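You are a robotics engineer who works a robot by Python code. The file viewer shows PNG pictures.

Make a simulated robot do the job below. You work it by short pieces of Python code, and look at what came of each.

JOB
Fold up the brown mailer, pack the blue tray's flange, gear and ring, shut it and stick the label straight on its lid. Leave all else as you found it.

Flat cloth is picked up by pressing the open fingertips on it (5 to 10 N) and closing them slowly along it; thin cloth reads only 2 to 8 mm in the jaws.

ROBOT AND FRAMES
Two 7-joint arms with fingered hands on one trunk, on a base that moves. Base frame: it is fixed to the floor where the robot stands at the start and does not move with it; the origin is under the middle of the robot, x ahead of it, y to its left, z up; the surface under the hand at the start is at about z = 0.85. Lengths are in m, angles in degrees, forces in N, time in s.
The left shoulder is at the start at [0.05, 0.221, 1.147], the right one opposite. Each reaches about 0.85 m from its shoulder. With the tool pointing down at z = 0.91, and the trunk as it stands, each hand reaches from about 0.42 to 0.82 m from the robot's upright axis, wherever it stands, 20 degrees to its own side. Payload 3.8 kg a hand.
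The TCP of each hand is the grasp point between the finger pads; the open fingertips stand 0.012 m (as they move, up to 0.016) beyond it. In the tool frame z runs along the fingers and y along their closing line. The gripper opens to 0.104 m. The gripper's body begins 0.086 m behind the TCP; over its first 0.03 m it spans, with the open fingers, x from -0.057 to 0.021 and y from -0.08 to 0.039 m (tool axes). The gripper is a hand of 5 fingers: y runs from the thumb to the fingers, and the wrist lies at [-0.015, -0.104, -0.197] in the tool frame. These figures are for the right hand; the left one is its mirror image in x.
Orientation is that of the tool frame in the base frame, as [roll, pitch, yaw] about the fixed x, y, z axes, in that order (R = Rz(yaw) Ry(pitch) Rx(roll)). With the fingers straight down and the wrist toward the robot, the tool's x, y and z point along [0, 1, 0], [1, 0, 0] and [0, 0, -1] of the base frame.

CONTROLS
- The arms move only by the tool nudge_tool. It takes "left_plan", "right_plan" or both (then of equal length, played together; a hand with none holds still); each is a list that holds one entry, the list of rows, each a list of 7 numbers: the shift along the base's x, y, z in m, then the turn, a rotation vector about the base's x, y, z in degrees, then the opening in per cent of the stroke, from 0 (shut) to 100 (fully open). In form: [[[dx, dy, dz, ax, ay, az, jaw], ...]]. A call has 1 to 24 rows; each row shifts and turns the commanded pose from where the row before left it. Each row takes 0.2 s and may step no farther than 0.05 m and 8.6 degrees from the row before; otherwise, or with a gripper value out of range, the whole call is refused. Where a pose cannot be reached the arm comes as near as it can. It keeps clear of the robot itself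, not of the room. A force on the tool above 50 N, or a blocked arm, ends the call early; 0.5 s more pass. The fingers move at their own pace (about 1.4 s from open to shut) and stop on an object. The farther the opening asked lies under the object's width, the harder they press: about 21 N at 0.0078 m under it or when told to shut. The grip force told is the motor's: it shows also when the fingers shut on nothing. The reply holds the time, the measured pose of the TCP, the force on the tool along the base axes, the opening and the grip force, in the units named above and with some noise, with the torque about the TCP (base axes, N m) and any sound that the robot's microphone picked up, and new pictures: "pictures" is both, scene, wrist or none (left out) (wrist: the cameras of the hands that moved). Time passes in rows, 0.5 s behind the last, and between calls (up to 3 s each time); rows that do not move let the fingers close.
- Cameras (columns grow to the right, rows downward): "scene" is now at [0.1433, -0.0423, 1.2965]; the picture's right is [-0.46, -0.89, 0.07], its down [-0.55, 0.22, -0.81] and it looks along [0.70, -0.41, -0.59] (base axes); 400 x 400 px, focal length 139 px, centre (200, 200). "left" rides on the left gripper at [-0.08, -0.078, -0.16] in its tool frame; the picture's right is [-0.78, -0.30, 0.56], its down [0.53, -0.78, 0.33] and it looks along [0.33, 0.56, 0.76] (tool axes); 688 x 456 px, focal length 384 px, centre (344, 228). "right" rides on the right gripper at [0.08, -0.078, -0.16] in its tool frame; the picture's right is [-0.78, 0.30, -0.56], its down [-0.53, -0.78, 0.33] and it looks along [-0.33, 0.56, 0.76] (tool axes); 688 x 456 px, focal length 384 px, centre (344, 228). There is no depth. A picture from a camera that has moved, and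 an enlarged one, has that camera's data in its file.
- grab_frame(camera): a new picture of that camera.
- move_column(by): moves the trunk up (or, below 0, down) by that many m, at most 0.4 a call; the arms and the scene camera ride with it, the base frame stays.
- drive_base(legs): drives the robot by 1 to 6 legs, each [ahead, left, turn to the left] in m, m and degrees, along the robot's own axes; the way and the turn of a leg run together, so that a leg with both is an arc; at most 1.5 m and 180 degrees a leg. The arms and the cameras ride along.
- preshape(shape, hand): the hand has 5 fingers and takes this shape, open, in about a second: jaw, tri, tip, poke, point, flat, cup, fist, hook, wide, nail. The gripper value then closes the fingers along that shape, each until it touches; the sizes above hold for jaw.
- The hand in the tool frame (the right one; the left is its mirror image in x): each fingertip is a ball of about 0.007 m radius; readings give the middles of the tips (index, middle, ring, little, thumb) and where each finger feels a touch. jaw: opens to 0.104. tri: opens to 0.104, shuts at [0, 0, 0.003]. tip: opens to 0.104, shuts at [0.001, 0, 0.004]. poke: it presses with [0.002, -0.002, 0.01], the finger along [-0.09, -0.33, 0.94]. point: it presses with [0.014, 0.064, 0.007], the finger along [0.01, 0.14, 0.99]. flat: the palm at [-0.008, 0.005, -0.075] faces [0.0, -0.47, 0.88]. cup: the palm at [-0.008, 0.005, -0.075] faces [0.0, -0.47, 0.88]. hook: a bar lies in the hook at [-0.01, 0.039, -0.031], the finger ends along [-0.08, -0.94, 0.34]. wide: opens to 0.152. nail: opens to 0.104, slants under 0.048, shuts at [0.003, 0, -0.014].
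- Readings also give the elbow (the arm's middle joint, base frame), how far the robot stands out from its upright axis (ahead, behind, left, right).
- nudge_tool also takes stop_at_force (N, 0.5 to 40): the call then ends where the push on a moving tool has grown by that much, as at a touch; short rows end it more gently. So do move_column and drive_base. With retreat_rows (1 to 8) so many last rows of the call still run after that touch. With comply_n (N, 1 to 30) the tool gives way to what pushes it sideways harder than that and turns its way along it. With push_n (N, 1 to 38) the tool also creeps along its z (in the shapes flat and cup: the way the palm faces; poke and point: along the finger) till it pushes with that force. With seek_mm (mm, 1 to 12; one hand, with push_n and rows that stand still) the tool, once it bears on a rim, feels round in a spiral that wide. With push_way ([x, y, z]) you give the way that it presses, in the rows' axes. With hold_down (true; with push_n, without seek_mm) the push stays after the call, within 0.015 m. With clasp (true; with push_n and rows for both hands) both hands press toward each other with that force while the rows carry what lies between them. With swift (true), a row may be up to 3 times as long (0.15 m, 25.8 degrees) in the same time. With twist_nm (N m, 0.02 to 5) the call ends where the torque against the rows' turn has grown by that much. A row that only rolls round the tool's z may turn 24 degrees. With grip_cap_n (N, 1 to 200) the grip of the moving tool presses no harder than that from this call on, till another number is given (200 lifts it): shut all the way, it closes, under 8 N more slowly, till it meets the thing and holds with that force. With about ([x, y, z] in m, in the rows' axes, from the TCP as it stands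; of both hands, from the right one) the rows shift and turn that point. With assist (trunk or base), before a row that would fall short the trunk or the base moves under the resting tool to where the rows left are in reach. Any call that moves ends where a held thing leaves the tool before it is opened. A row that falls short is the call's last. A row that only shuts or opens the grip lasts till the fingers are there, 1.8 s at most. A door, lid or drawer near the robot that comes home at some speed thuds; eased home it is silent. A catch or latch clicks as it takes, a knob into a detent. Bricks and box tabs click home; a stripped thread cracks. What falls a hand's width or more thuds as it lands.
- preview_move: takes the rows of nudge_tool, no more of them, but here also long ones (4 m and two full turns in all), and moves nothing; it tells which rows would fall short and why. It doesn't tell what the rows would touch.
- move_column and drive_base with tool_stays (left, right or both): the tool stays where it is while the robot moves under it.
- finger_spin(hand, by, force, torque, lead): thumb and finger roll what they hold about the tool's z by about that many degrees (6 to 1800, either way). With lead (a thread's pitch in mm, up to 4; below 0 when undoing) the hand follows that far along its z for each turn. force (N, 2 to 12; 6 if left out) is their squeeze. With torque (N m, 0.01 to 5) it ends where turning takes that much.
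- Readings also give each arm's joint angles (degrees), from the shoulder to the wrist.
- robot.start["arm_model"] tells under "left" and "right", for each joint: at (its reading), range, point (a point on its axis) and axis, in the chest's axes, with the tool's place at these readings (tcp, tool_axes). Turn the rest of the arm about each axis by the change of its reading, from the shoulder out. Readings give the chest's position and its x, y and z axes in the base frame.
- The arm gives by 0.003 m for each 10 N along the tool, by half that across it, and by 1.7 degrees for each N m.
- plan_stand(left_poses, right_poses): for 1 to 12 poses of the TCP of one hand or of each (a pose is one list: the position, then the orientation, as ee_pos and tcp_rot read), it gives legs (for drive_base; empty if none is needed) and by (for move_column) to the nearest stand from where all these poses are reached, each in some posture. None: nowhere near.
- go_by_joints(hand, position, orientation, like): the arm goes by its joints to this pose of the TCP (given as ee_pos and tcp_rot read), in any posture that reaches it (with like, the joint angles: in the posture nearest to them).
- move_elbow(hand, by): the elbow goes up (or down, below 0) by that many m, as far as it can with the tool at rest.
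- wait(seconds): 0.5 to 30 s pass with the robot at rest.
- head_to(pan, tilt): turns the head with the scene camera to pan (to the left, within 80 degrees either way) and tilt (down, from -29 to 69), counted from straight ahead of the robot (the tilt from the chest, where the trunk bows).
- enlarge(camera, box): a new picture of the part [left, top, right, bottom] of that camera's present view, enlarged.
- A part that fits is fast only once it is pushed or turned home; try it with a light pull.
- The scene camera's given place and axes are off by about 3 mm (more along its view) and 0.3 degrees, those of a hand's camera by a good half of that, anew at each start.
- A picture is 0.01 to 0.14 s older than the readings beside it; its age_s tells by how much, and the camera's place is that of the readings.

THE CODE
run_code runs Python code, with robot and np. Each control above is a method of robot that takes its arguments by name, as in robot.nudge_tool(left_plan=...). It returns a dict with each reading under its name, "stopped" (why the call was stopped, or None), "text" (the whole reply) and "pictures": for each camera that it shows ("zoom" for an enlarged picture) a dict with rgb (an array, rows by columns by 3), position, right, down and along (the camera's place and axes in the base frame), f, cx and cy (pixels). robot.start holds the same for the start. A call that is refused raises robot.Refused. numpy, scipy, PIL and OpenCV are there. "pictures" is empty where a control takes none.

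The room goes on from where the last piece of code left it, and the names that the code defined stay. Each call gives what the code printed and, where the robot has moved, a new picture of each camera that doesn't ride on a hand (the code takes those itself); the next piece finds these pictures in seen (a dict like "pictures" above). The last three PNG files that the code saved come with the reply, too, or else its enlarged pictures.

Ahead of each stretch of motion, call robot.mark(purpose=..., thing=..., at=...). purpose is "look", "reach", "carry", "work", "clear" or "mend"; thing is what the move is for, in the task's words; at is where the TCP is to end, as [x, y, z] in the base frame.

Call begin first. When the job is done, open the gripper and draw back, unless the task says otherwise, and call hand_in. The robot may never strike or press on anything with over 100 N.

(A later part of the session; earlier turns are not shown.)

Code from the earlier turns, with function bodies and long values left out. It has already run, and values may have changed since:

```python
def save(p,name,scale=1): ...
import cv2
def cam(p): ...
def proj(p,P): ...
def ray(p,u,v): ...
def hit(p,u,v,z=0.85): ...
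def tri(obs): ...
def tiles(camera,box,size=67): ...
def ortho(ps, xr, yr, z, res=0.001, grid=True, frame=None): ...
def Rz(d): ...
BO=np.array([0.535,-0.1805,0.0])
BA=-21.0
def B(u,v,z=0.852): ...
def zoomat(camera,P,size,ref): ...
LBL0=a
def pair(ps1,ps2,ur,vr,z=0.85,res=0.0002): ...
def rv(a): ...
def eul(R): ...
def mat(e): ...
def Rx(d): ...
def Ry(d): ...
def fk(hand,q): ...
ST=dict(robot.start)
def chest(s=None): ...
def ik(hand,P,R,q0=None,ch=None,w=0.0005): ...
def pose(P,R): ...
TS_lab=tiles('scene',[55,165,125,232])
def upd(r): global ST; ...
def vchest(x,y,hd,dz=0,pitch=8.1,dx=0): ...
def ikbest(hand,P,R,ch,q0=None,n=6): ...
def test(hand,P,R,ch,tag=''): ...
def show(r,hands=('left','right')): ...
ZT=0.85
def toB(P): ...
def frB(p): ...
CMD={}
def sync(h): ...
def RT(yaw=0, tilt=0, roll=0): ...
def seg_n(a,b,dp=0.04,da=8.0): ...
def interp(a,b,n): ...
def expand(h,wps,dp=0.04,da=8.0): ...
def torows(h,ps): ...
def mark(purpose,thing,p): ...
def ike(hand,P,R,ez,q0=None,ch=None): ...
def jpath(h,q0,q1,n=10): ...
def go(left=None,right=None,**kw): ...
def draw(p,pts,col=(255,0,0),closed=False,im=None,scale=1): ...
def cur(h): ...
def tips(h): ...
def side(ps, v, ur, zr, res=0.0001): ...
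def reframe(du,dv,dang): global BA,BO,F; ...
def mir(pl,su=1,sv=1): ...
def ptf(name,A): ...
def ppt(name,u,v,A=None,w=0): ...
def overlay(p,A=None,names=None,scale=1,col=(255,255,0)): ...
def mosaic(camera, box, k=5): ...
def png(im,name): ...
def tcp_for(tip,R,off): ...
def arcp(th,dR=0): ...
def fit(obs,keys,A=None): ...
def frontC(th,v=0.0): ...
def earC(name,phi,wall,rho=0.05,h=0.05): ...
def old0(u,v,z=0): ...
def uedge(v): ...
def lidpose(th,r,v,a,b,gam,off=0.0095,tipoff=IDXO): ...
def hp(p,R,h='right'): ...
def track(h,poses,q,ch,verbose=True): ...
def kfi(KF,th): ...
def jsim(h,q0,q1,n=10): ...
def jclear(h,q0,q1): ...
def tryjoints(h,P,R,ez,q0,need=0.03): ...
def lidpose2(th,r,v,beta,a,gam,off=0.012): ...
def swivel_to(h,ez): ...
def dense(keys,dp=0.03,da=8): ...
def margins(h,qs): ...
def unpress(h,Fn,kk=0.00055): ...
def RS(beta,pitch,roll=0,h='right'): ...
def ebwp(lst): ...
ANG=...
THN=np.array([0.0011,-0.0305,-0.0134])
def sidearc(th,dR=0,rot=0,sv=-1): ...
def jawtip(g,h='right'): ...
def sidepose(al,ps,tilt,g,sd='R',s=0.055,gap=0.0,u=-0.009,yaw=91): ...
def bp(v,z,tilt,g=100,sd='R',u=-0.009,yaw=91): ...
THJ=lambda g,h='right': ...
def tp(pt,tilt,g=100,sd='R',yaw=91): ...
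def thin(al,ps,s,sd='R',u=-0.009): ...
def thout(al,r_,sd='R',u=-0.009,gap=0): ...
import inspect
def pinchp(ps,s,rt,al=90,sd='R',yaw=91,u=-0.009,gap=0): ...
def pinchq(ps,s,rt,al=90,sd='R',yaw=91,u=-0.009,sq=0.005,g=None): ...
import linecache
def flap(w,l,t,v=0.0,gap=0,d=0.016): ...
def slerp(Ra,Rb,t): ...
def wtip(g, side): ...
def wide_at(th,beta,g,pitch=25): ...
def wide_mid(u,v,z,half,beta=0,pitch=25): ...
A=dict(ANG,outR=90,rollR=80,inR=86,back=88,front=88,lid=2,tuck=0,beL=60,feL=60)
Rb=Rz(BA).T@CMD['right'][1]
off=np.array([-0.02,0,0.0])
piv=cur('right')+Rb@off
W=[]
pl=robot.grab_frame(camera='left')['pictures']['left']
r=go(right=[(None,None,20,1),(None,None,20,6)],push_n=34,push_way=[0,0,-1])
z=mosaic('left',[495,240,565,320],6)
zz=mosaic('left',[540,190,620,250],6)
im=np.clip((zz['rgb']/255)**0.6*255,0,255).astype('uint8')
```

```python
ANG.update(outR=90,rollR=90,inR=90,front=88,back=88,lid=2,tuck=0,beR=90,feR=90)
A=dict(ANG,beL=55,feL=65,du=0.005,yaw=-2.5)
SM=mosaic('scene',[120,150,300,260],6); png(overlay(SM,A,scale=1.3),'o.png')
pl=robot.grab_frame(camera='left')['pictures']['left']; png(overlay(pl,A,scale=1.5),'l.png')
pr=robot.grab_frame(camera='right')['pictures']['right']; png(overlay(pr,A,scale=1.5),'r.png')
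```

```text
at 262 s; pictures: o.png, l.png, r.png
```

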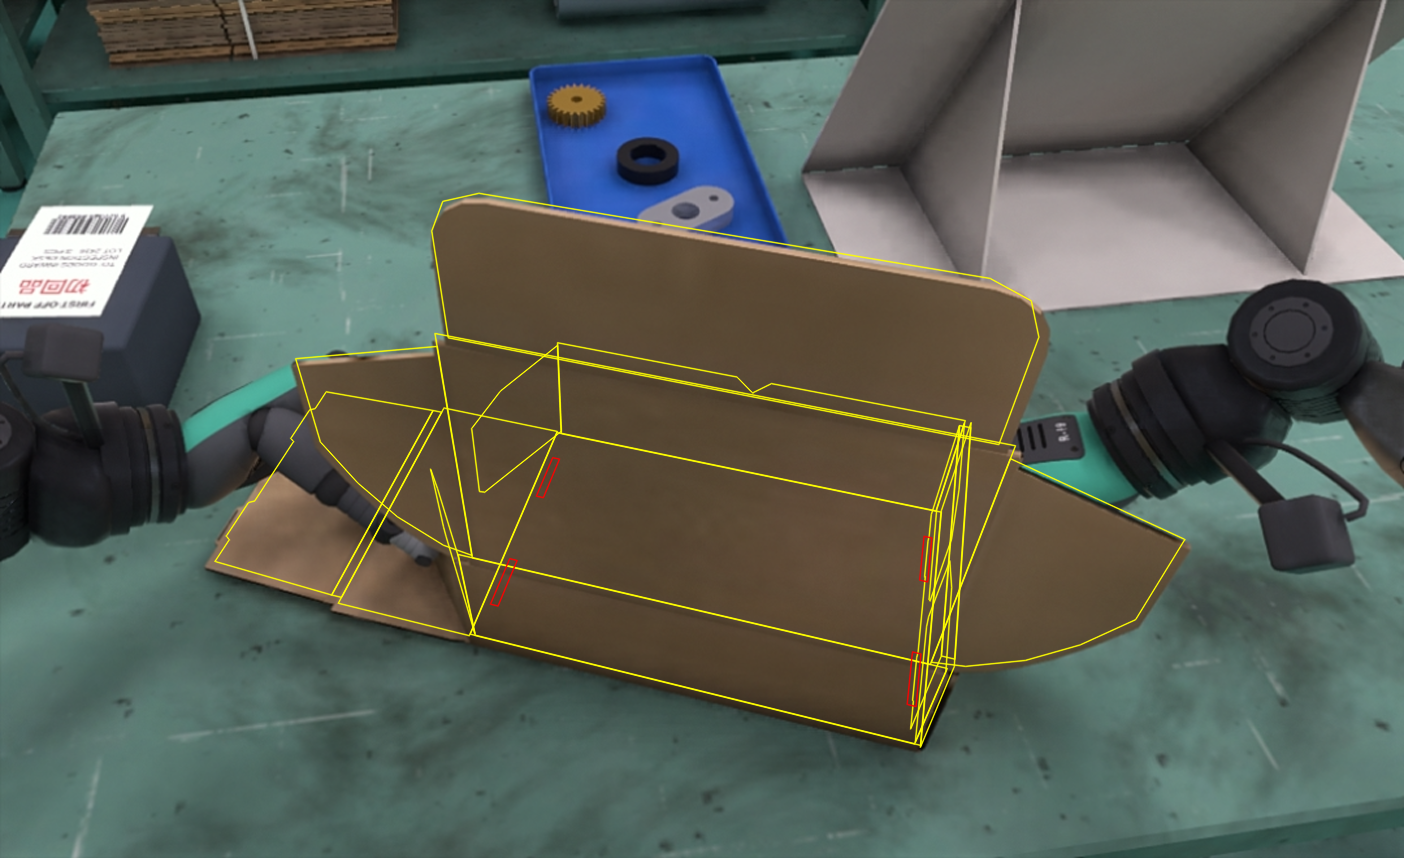

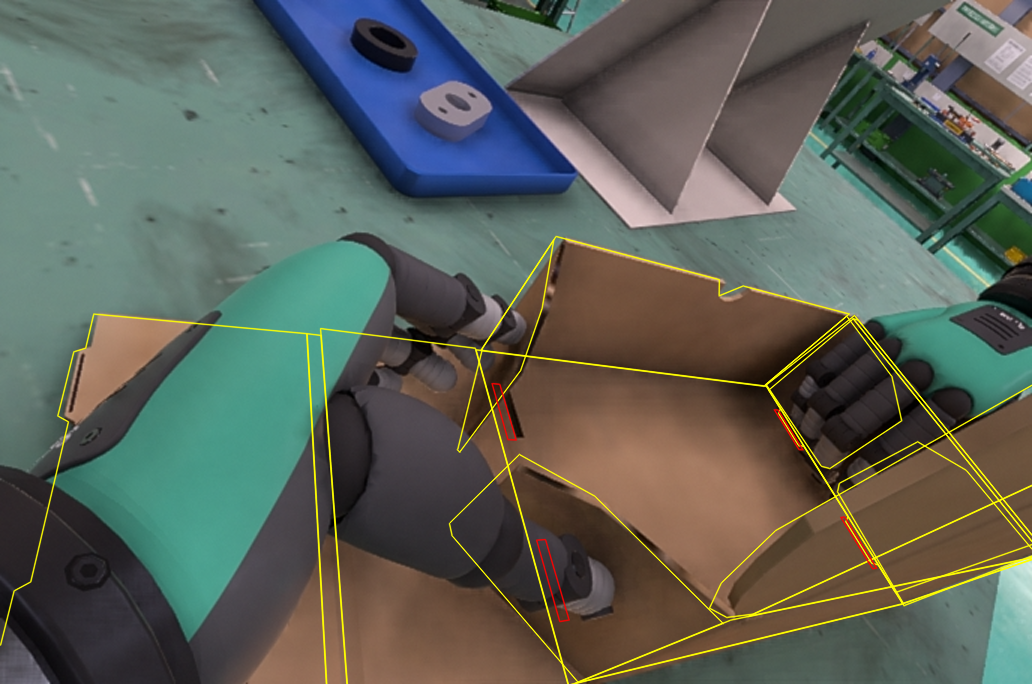

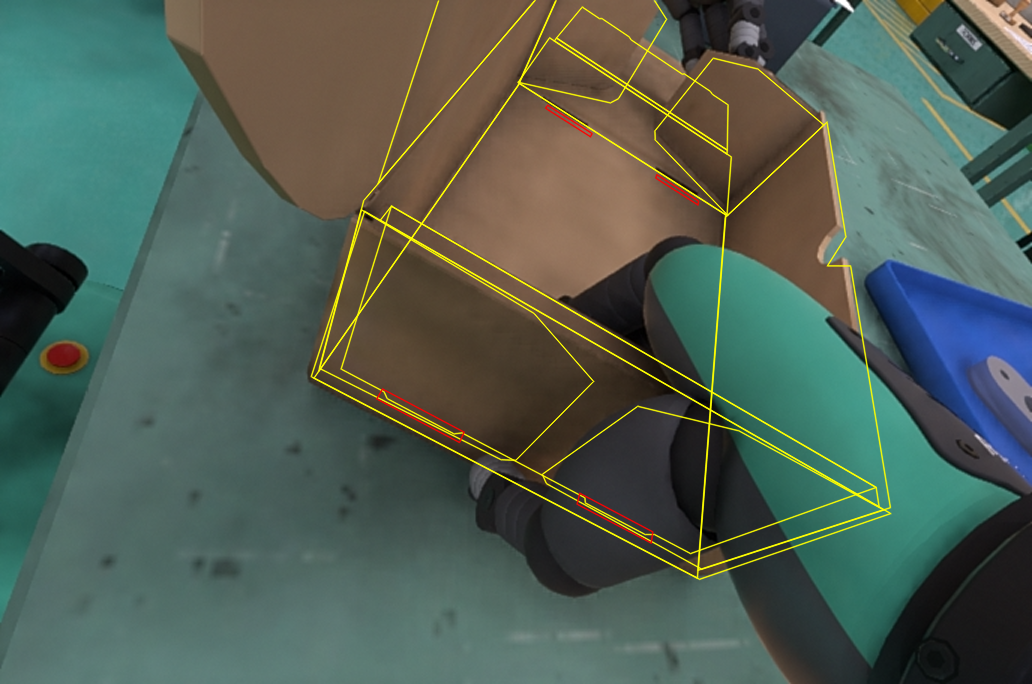

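```python
reframe(0.0038,-0.0008,-2.25)
sync('left'); print(tips('left').round(3))
def wide_g(u,v,z,g,beta,pitch):
    R=RS(beta,pitch,0,'left'); return (tcp_for([u,v,z],R,[0,0,0.004]),R,g)
WL=[wide_g(-0.004,0.140,0.054,48,3,23),wide_g(-0.001,0.125,0.054,48,4,20),wide_g(-0.001,0.108,0.054,48,5,18),wide_g(-0.002,0.092,0.053,50,6,17),wide_g(-0.002,0.078,0.053,52,6,16)]
for w in WL: H=hp(w[0],w[1],'left'); print(w[0].round(3),H[9].round(3),H[:,2].min().round(3))
mark('work','left ears of the mailer',WL[-1][0])
r=go(left=WL+[(None,None,None,2)],dp=0.012); show(r,['right']); print(tips('left').round(3))
A=dict(ANG,beL=148,feL=152,front=85,back=85)
pl=robot.grab_frame(camera='left')['pictures']['left']; png(overlay(pl,A,scale=1.5),'l.png')
pr=robot.grab_frame(camera='right')['pictures']['right']; png(overlay(pr,A,scale=1.5),'r.png')
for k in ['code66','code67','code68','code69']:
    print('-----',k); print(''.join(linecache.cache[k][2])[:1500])
```

```text
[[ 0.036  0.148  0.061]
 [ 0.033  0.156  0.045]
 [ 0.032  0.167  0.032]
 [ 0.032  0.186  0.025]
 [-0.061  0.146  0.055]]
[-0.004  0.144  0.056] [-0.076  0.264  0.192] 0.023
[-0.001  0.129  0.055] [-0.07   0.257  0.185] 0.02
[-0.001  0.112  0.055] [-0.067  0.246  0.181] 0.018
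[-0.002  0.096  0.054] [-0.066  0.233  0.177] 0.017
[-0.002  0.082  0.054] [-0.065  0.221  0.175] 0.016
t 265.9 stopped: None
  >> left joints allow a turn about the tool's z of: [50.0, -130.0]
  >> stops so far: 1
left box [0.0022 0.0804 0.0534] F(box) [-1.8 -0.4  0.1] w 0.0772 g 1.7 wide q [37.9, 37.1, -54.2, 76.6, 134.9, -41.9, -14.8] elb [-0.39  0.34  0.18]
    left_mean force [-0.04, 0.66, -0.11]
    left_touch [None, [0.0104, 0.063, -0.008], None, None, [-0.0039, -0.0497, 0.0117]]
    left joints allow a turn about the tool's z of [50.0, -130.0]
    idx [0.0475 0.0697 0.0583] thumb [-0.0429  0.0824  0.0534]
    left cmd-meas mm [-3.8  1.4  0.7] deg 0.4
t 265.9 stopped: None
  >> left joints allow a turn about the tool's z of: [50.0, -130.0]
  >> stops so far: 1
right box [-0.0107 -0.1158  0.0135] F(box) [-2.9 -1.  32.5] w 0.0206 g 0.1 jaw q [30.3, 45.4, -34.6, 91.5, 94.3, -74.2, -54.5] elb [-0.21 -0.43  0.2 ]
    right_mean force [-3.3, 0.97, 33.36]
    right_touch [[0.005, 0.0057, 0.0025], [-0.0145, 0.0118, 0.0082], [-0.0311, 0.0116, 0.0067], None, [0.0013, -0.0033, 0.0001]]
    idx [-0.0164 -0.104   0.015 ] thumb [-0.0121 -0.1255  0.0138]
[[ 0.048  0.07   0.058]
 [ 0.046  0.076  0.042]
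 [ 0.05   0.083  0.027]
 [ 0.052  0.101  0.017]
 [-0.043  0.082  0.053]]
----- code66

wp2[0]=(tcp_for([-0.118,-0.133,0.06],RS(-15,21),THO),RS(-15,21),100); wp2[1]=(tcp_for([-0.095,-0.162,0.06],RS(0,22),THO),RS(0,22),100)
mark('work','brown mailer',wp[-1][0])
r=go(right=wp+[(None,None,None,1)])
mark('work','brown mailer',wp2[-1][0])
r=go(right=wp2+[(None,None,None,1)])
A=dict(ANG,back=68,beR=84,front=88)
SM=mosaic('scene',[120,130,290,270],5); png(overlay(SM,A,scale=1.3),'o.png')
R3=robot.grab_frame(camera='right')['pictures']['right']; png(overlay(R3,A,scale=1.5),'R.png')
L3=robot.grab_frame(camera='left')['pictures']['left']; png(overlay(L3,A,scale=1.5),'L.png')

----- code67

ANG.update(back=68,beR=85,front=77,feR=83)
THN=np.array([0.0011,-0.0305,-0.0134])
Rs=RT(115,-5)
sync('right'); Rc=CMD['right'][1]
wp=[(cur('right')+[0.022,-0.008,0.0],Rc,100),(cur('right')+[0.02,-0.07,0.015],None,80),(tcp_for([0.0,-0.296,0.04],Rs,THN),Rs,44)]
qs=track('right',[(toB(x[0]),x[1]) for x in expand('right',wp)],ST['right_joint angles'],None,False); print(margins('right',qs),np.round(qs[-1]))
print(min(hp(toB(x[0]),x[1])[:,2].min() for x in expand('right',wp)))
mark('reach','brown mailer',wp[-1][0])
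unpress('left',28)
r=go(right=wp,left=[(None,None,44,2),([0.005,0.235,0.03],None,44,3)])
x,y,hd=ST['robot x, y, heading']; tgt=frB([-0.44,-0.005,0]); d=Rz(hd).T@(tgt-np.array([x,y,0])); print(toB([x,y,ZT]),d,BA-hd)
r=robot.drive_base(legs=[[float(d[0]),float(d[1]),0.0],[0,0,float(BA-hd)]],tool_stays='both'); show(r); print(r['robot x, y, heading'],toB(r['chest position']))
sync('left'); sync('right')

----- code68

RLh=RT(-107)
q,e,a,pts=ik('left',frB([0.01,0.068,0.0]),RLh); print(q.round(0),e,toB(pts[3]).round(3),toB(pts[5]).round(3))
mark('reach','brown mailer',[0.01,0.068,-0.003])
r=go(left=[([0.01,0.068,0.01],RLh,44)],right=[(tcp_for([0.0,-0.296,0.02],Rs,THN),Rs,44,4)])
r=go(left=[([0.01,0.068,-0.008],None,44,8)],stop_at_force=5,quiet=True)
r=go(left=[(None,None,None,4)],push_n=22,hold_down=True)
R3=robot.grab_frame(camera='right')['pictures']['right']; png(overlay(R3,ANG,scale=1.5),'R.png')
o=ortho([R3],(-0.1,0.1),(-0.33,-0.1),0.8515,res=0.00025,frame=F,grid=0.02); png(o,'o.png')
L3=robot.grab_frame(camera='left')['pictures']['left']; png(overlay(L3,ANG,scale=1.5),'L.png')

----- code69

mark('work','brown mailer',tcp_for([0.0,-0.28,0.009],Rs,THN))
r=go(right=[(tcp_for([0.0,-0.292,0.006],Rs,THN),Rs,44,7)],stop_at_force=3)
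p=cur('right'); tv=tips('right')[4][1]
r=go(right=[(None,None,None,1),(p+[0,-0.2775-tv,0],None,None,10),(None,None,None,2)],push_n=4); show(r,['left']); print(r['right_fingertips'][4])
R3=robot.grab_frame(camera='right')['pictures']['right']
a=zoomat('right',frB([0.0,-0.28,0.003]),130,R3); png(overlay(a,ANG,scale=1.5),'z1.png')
at 266 s; pictures: scene, l.png, r.png
```

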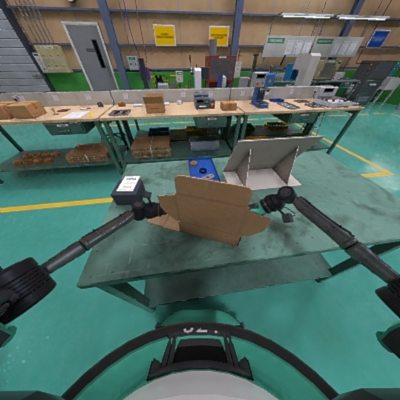

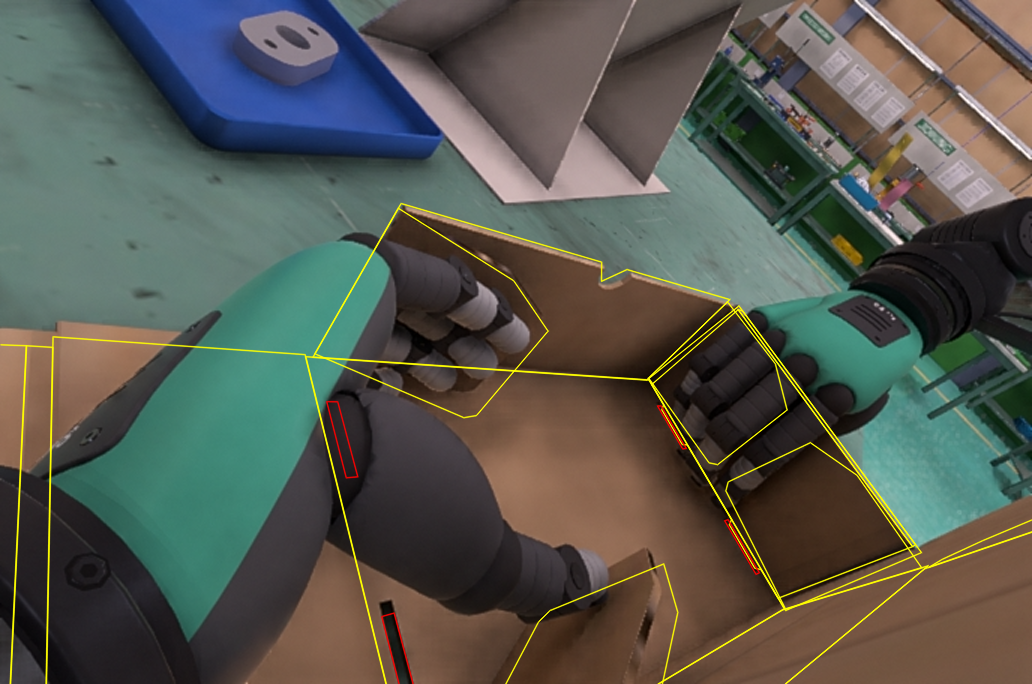

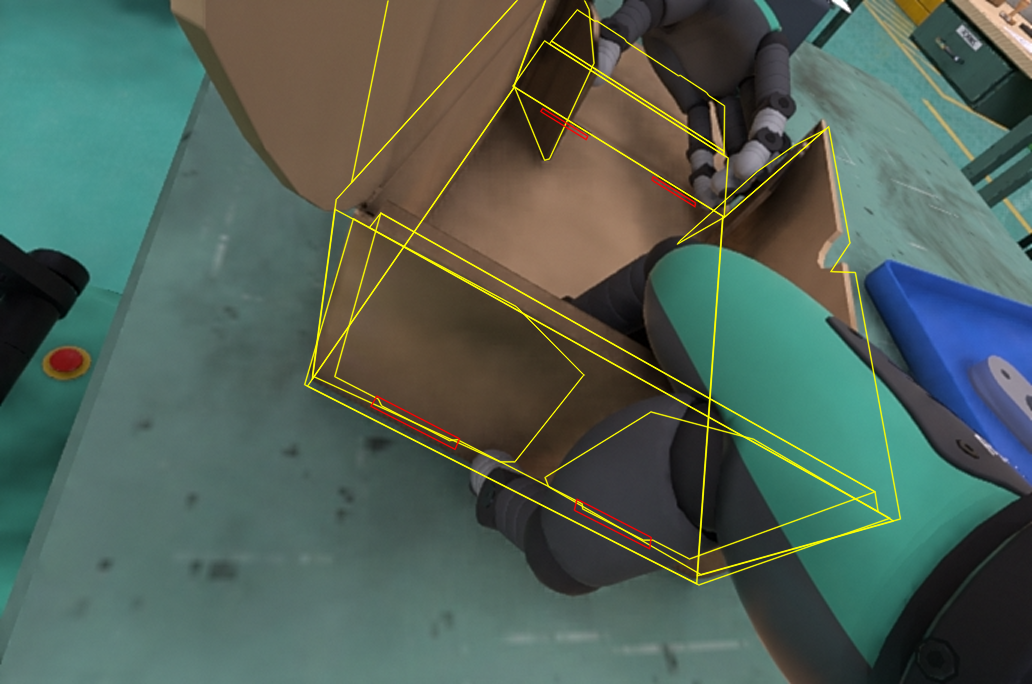

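```python
PZ=mosaic('scene',[100,165,160,215],6); png(cv2.resize(PZ['rgb'],None,fx=3,fy=3,interpolation=cv2.INTER_CUBIC),'p.png')
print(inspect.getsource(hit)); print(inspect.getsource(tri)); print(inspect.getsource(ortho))
print(type(TS_lab),type(LBL0))
if isinstance(LBL0,dict): png(LBL0['rgb'],'lb0.png'); print(LBL0['position'],LBL0['f'])
if isinstance(TS_lab,list): print(len(TS_lab))
```

```text
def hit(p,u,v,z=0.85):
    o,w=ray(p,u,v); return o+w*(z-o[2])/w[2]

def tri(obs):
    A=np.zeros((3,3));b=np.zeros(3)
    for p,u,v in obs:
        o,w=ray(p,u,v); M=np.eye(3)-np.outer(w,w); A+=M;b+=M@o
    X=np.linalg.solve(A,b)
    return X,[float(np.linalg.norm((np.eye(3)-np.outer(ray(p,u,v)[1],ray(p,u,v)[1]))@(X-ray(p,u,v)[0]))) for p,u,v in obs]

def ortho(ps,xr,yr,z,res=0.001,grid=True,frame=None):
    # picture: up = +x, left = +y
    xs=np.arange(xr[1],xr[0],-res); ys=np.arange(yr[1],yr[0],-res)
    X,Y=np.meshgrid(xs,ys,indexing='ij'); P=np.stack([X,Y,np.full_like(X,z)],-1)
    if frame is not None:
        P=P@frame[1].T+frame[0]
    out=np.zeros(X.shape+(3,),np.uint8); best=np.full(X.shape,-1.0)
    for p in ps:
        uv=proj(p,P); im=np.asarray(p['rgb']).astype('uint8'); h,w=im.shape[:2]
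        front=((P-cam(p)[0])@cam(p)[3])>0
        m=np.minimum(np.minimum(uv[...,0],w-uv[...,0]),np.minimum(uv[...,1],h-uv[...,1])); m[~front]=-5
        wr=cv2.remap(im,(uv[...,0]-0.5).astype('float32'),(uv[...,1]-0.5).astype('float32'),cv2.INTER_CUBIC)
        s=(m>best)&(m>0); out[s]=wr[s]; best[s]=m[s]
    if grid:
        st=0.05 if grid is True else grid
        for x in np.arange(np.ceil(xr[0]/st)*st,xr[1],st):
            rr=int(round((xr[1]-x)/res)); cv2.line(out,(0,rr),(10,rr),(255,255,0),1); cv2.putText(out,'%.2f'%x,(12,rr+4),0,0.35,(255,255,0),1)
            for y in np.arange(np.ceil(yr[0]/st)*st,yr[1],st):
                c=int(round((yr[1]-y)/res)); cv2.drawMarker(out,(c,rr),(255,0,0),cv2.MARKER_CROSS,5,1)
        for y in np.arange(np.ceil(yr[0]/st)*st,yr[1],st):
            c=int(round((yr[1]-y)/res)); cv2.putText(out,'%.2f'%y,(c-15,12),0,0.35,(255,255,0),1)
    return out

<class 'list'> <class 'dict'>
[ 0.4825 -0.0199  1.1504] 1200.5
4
at 266 s; pictures: p.png, lb0.png
```

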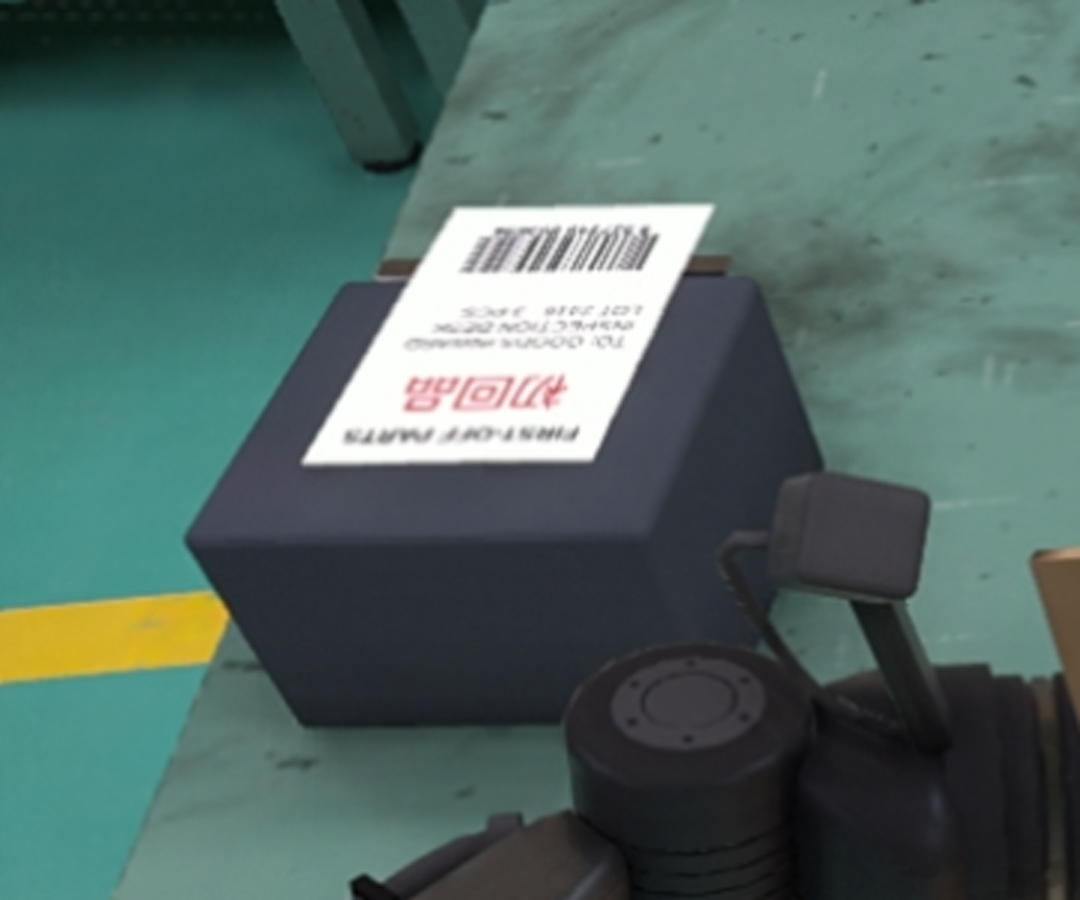

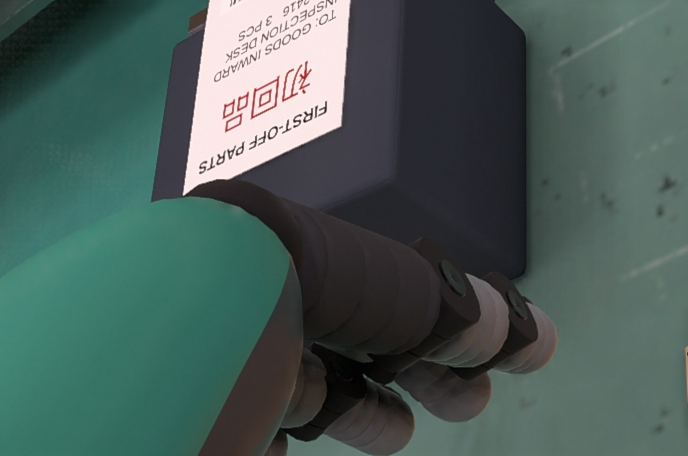

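```python
k=3
b1=hit(PZ,302/k,725/k); b2=hit(PZ,825/k,468/k); print('bottom near-left',b1.round(3),'far-right',b2.round(3))
for zz in (0.93,0.94,0.95):
    print(zz,[hit(PZ,x/k,y/k,zz).round(3).tolist() for x,y in((185,540),(648,540),(755,277),(345,283))])
X,e=tri([(PZ,594/k,460/k),(LBL0,342,127)]); print('label near-right',X.round(4),e)
X,e=tri([(PZ,302/k,463/k),(LBL0,184,195)]); print('label near-left',X.round(4),e)
X,e=tri([(PZ,648/k,540/k),(LBL0,392,183)]); print('printer top near-right',X.round(4),e)
print(hit(LBL0,525,277).round(3))
print(BO,BA)
```

```text
bottom near-left [0.794 0.218 0.85 ] far-right [0.853 0.07  0.85 ]
0.93 [[0.783, 0.214, 0.93], [0.74, 0.104, 0.93], [0.843, 0.069, 0.93], [0.882, 0.178, 0.93]]
0.94 [[0.769, 0.209, 0.94], [0.728, 0.102, 0.94], [0.829, 0.068, 0.94], [0.867, 0.174, 0.94]]
0.95 [[0.756, 0.204, 0.95], [0.716, 0.099, 0.95], [0.814, 0.066, 0.95], [0.851, 0.17, 0.95]]
label near-right [0.798  0.1195 0.9152] [0.0006633120972859074, 0.000663312097286107]
label near-left [0.8316 0.195  0.9116] [0.0016316379874729066, 0.0016316379874725094]
printer top near-right [0.7598 0.1079 0.9152] [0.0008474615412222441, 0.000847461541222383]
[0.755 0.105 0.85 ]
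[ 0.52099816 -0.18210527  0.        ] -36.30688833203741
at 266 s; pictures: none, as the robot has not moved
```

```python
PRc=np.array([0.8235,0.144]); PRa=-19.8; PRh=np.array([0.053,0.060]); PRz=0.072
def dprinter(Pb):
    Pw=np.array([frB(x) for x in np.atleast_2d(Pb)]); q=(Pw[:,:2]-PRc)@Rz(PRa)[:2,:2]
    d=np.c_[np.maximum(np.abs(q)-PRh,0),np.maximum(Pw[:,2]-ZT-PRz,0)]; return np.linalg.norm(d,axis=1)
HR=np.array([0.008,0.008,0.012,0.005,0.005,0.008,0.008,0.01,0.01,0.025,0.048])
def clr(h,ex): return round(float(min((dprinter(hp(toB(x[0]),x[1],h))-HR).min() for x in ex)),3), round(float(min((hp(toB(x[0]),x[1],h)[:,2]-HR).min() for x in ex)),3)
THNL=THN*[-1,1,1]; RsL=RT(-115,-5)
sync('left'); CMD['left'][2]=52; R0_=CMD['left'][1]
WL=[([-0.004,0.086,0.054],R0_,52,1),([-0.002,0.165,0.056],R0_,50,3),([-0.01,0.215,0.075],slerp(R0_,RsL,0.3),50),(tcp_for([0.0,0.296,0.04],RsL,THNL),RsL,50)]
exl=expand('left',WL); print(len(exl),clr('left',exl))
qs=track('left',[(toB(x[0]),x[1]) for x in exl],ST['left_joint angles'],None,False); print(margins('left',qs),np.round(qs[-1]))
sync('right'); CMD['right'][2]=20; RRh=RT(112,0); Rr0=CMD['right'][1]; c=cur('right')
WR=[(None,None,20,4),(c+[0,0,0.004],Rr0,38,2),(c+[0.006,-0.001,0.06],Rr0,38),([0.004,-0.105,0.108],slerp(Rr0,RRh,0.35),34),([0.015,-0.05,0.104],slerp(Rr0,RRh,0.8),28),([0.015,-0.035,0.06],RRh,25),([0.015,-0.035,0.025],RRh,25)]
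exr=expand('right',WR); print(len(exr)); print(np.round([hp(toB(x[0]),x[1])[9] for x in exr[5:]],3))
qs=track('right',[(toB(x[0]),x[1]) for x in exr],ST['right_joint angles'],None,False); print(margins('right',qs),np.round(qs[-1]))
r=go(left=WL,right=WR,preview=True)
```

```text
20 (0.003, 0.008)
[94. 36. 74.  9. 25.  9. 47.] [  74.   20.  -73.   27.  107. -102. -124.]
15
[[-0.051 -0.217  0.179]
 [-0.048 -0.218  0.207]
 [-0.045 -0.218  0.235]
 [-0.041 -0.212  0.252]
 [-0.038 -0.206  0.269]
 [-0.034 -0.179  0.267]
 [-0.029 -0.152  0.264]
 [-0.03  -0.145  0.242]
 [-0.03  -0.137  0.22 ]
 [-0.03  -0.137  0.185]]
[ 96.  55. 101.  48.  67.  29. 108.] [ 46.  32. -46.  84.  83. -80. -64.]
20 rows; preview: left hand would fall short: row 11, 12, 13, 14, 15, 16, 17, 18, 19, 20 (row 11: the arm is stretched; short by 0.003 m and 3.0 degrees; another posture of the arm reaches the last pose; with assist the robot looks for a place from which the rows are in reach)
left fingertips at the last pose, as now bent (base frame): [[0.624, 0.023, 0.878], [0.634, 0.009, 0.878], [0.64, -0.007, 0.882], [0.648, -0.02, 0.896], [0.707, 0.061, 0.871]]
right fingertips at the last pose, as now bent (base frame): [[0.506, -0.207, 0.856], [0.522, -0.209, 0.855], [0.538, -0.215, 0.858], [0.554, -0.216, 0.867], [0.503, -0.23, 0.859]]
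at 266 s; pictures: scene
```

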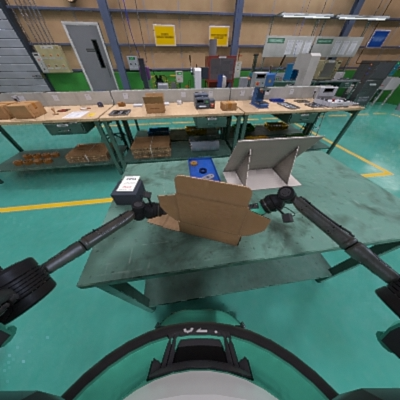

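```python
RsL=RT(-61,-5)
WL=[([-0.004,0.086,0.054],R0_,52,1),([-0.002,0.165,0.056],R0_,50,3),([-0.005,0.215,0.068],slerp(R0_,RsL,0.3),50),(tcp_for([-0.003,0.296,0.04],RsL,THNL),RsL,50)]
exl=expand('left',WL); print(len(exl),clr('left',exl))
qs=track('left',[(toB(x[0]),x[1]) for x in exl],ST['left_joint angles'],None,False); print(margins('left',qs),np.round(qs[-1]))
r=go(left=WL,right=WR,preview=True)
if 'every row' in r['text']:
    mark('reach','left side panel of the mailer',WL[-1][0])
    r=go(left=WL,right=WR,quiet=True)
    r=robot.preshape(shape='nail',hand='left'); show(r); CMD['left'][2]=100
    ANG.update(beL=85,feL=88,front=89,back=89)
    pl=robot.grab_frame(camera='left')['pictures']['left']; png(overlay(pl,ANG,scale=1.5),'l.png')
    pr=robot.grab_frame(camera='right')['pictures']['right']; png(overlay(pr,ANG,scale=1.5),'r.png')
    SM=mosaic('scene',[120,150,300,260],6); png(overlay(SM,ANG,scale=1.3),'o.png')
```

```text
16 (0.031, 0.008)
[103.  61.  87.  58.  25.  46. 104.] [ 58.  44. -60.  68. 104. -64. -68.]
16 rows; preview: every row is in reach
left fingertips at the last pose, as now bent (base frame): [[0.678, -0.018, 0.879], [0.695, -0.018, 0.879], [0.712, -0.023, 0.883], [0.727, -0.024, 0.897], [0.695, 0.071, 0.872]]
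right fingertips at the last pose, as now bent (base frame): [[0.506, -0.207, 0.856], [0.522, -0.209, 0.855], [0.538, -0.215, 0.858], [0.554, -0.216, 0.867], [0.503, -0.23, 0.859]]
t 271.3 stopped: None
  >> stops so far: 1
left box [0.013  0.2666 0.03  ] F(box) [0.3 0.6 0.8] w 0.099 g 0.0 nail q [57.8, 44.1, -59.5, 69.4, 103.9, -64.5, -67.4] elb [-0.36  0.38  0.26]
    idx [0.0409 0.2156 0.0329] thumb [-0.0159  0.3185  0.0222]
right box [ 0.0137 -0.0354  0.0151] F(box) [-1.3 -2.9 16.2] w 0.025 g 0.1 jaw q [45.2, 30.5, -45.3, 81.3, 82.8, -81.3, -63.8] elb [-0.16 -0.35  0.2 ]
    right_touch [[0.0048, 0.023, 0.0128], [-0.0142, 0.0159, 0.0111], None, None, None]
    idx [-0.0003 -0.0174  0.0118] thumb [ 0.0213 -0.0542  0.012 ]
at 271 s; pictures: scene, l.png, r.png, o.png
```

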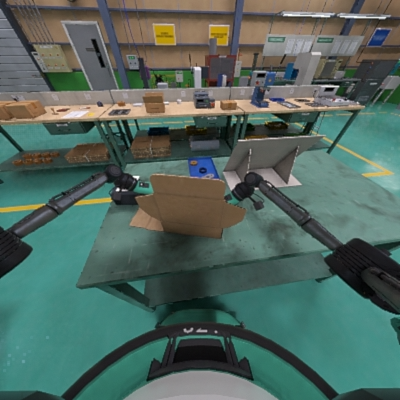

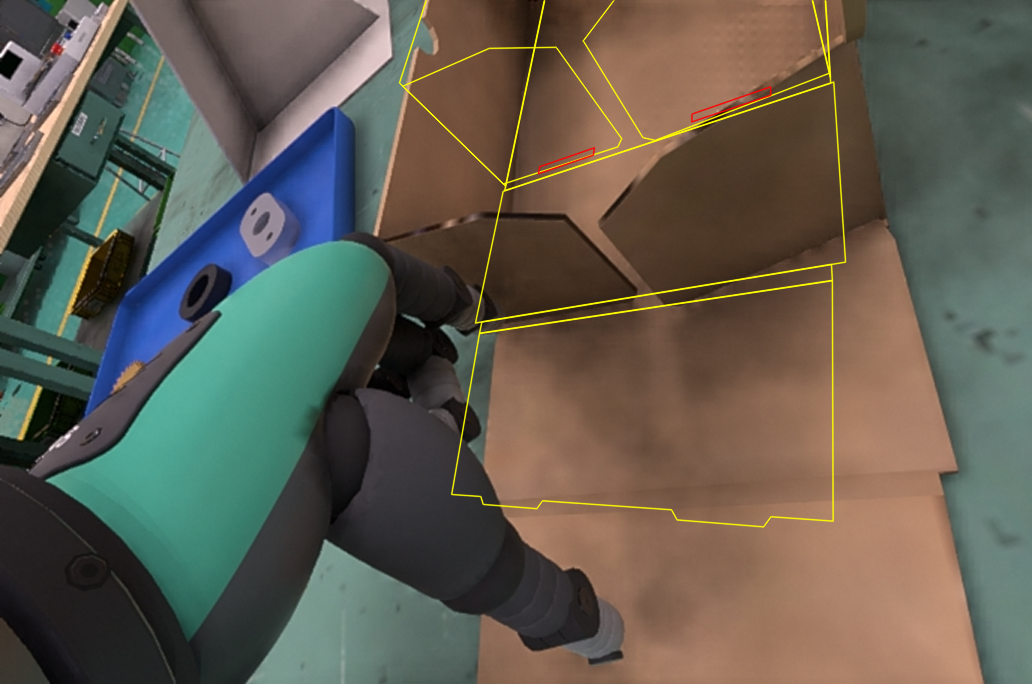

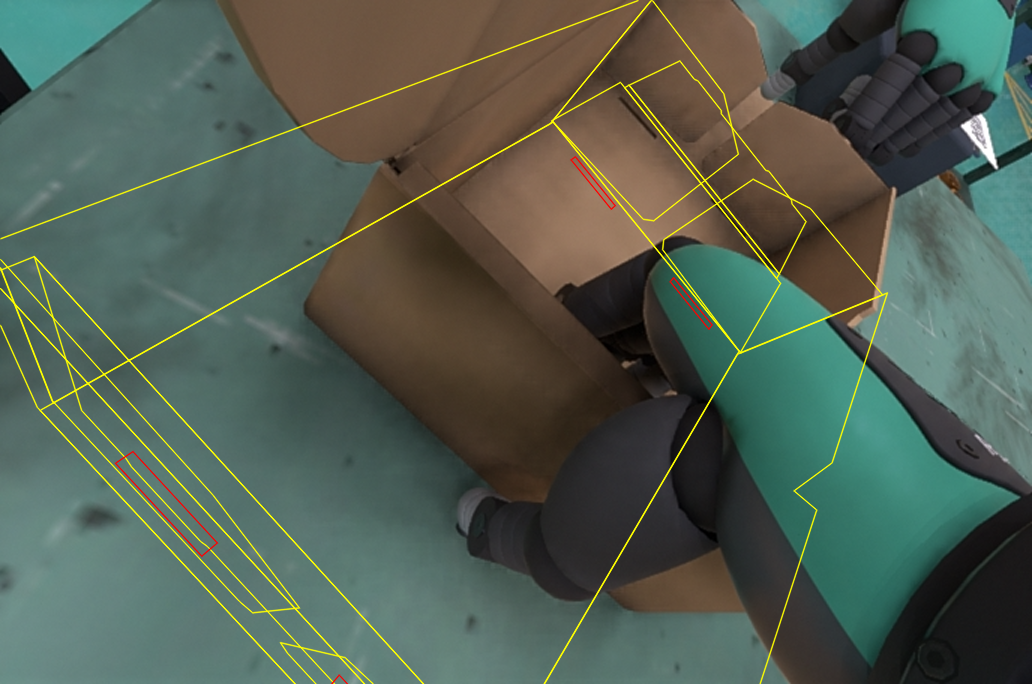

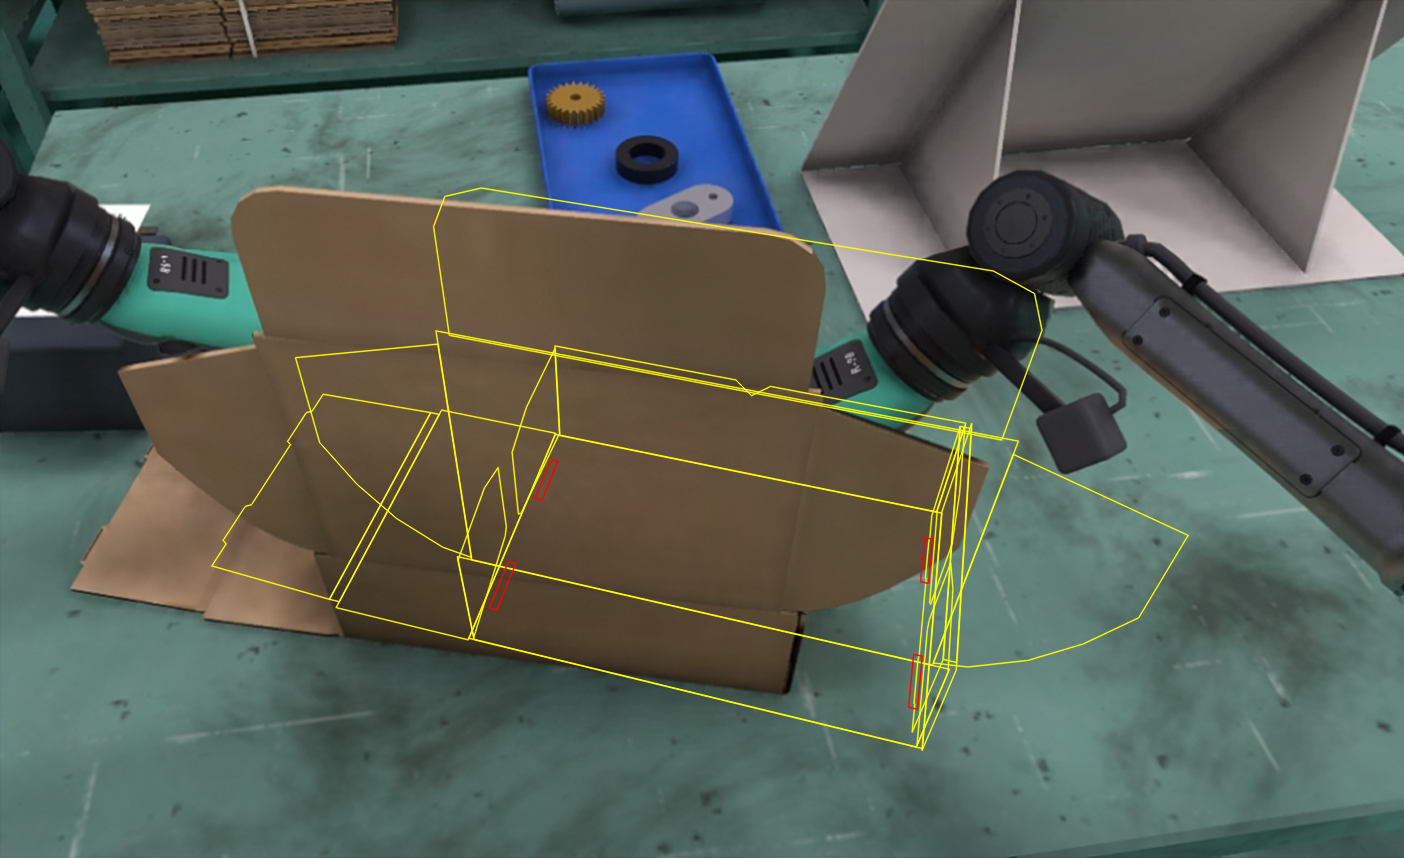

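```python
k=1.3
obs=[('inL',-0.071,0.28,SM,72/k,590/k),('outL',-0.078,0.199,SM,204/k,618/k),('base',-0.077,-0.121,SM,788/k,692/k),('base',-0.077,0.121,SM,341/k,636/k),('wingL',-0.273,0.178,SM,119/k,370/k),('wingR',-0.273,-0.178,SM,988/k,465/k),
('lid',-0.304,0.1105,SM,253/k,333/k),('outR',-0.078,-0.121,pr,304/1.5,310/1.5),('outL',-0.078,0.199,pl,957/1.5,470/1.5),('outL',-0.078,0.121,pl,888/1.5,222/1.5),('outR',0.078,-0.121,pr,630/1.5,611/1.5)]
A=fit(obs,['du','dv','yaw','lid'],dict(ANG,dv=0.08,yaw=5))
png(overlay(SM,A,scale=1.3),'o.png'); png(overlay(pl,A,scale=1.5),'l.png'); png(overlay(pr,A,scale=1.5),'r.png')
print([dprinter(ppt('inL',u,0.283,A)).round(3) for u in(-0.07,0,0.03,0.07)])
print('edge',toB(np.array([0.535,-0.1805,ZT])+Rz(-21)@np.array([-0.217,0.18,0])),toB(np.array([0.535,-0.1805,ZT])+Rz(-21)@np.array([-0.153,-0.29,0])))
```

```text
{'du': 0.0005, 'dv': 0.0775, 'yaw': 6.6379, 'lid': -1.114} rms 1.64
[array([0.119]), array([0.05]), array([0.021]), array([0.008])]
edge [-0.24648711  0.12591326  0.        ] [-0.06068263 -0.31051852  0.        ]
at 271 s; pictures: o.png, l.png, r.png
```

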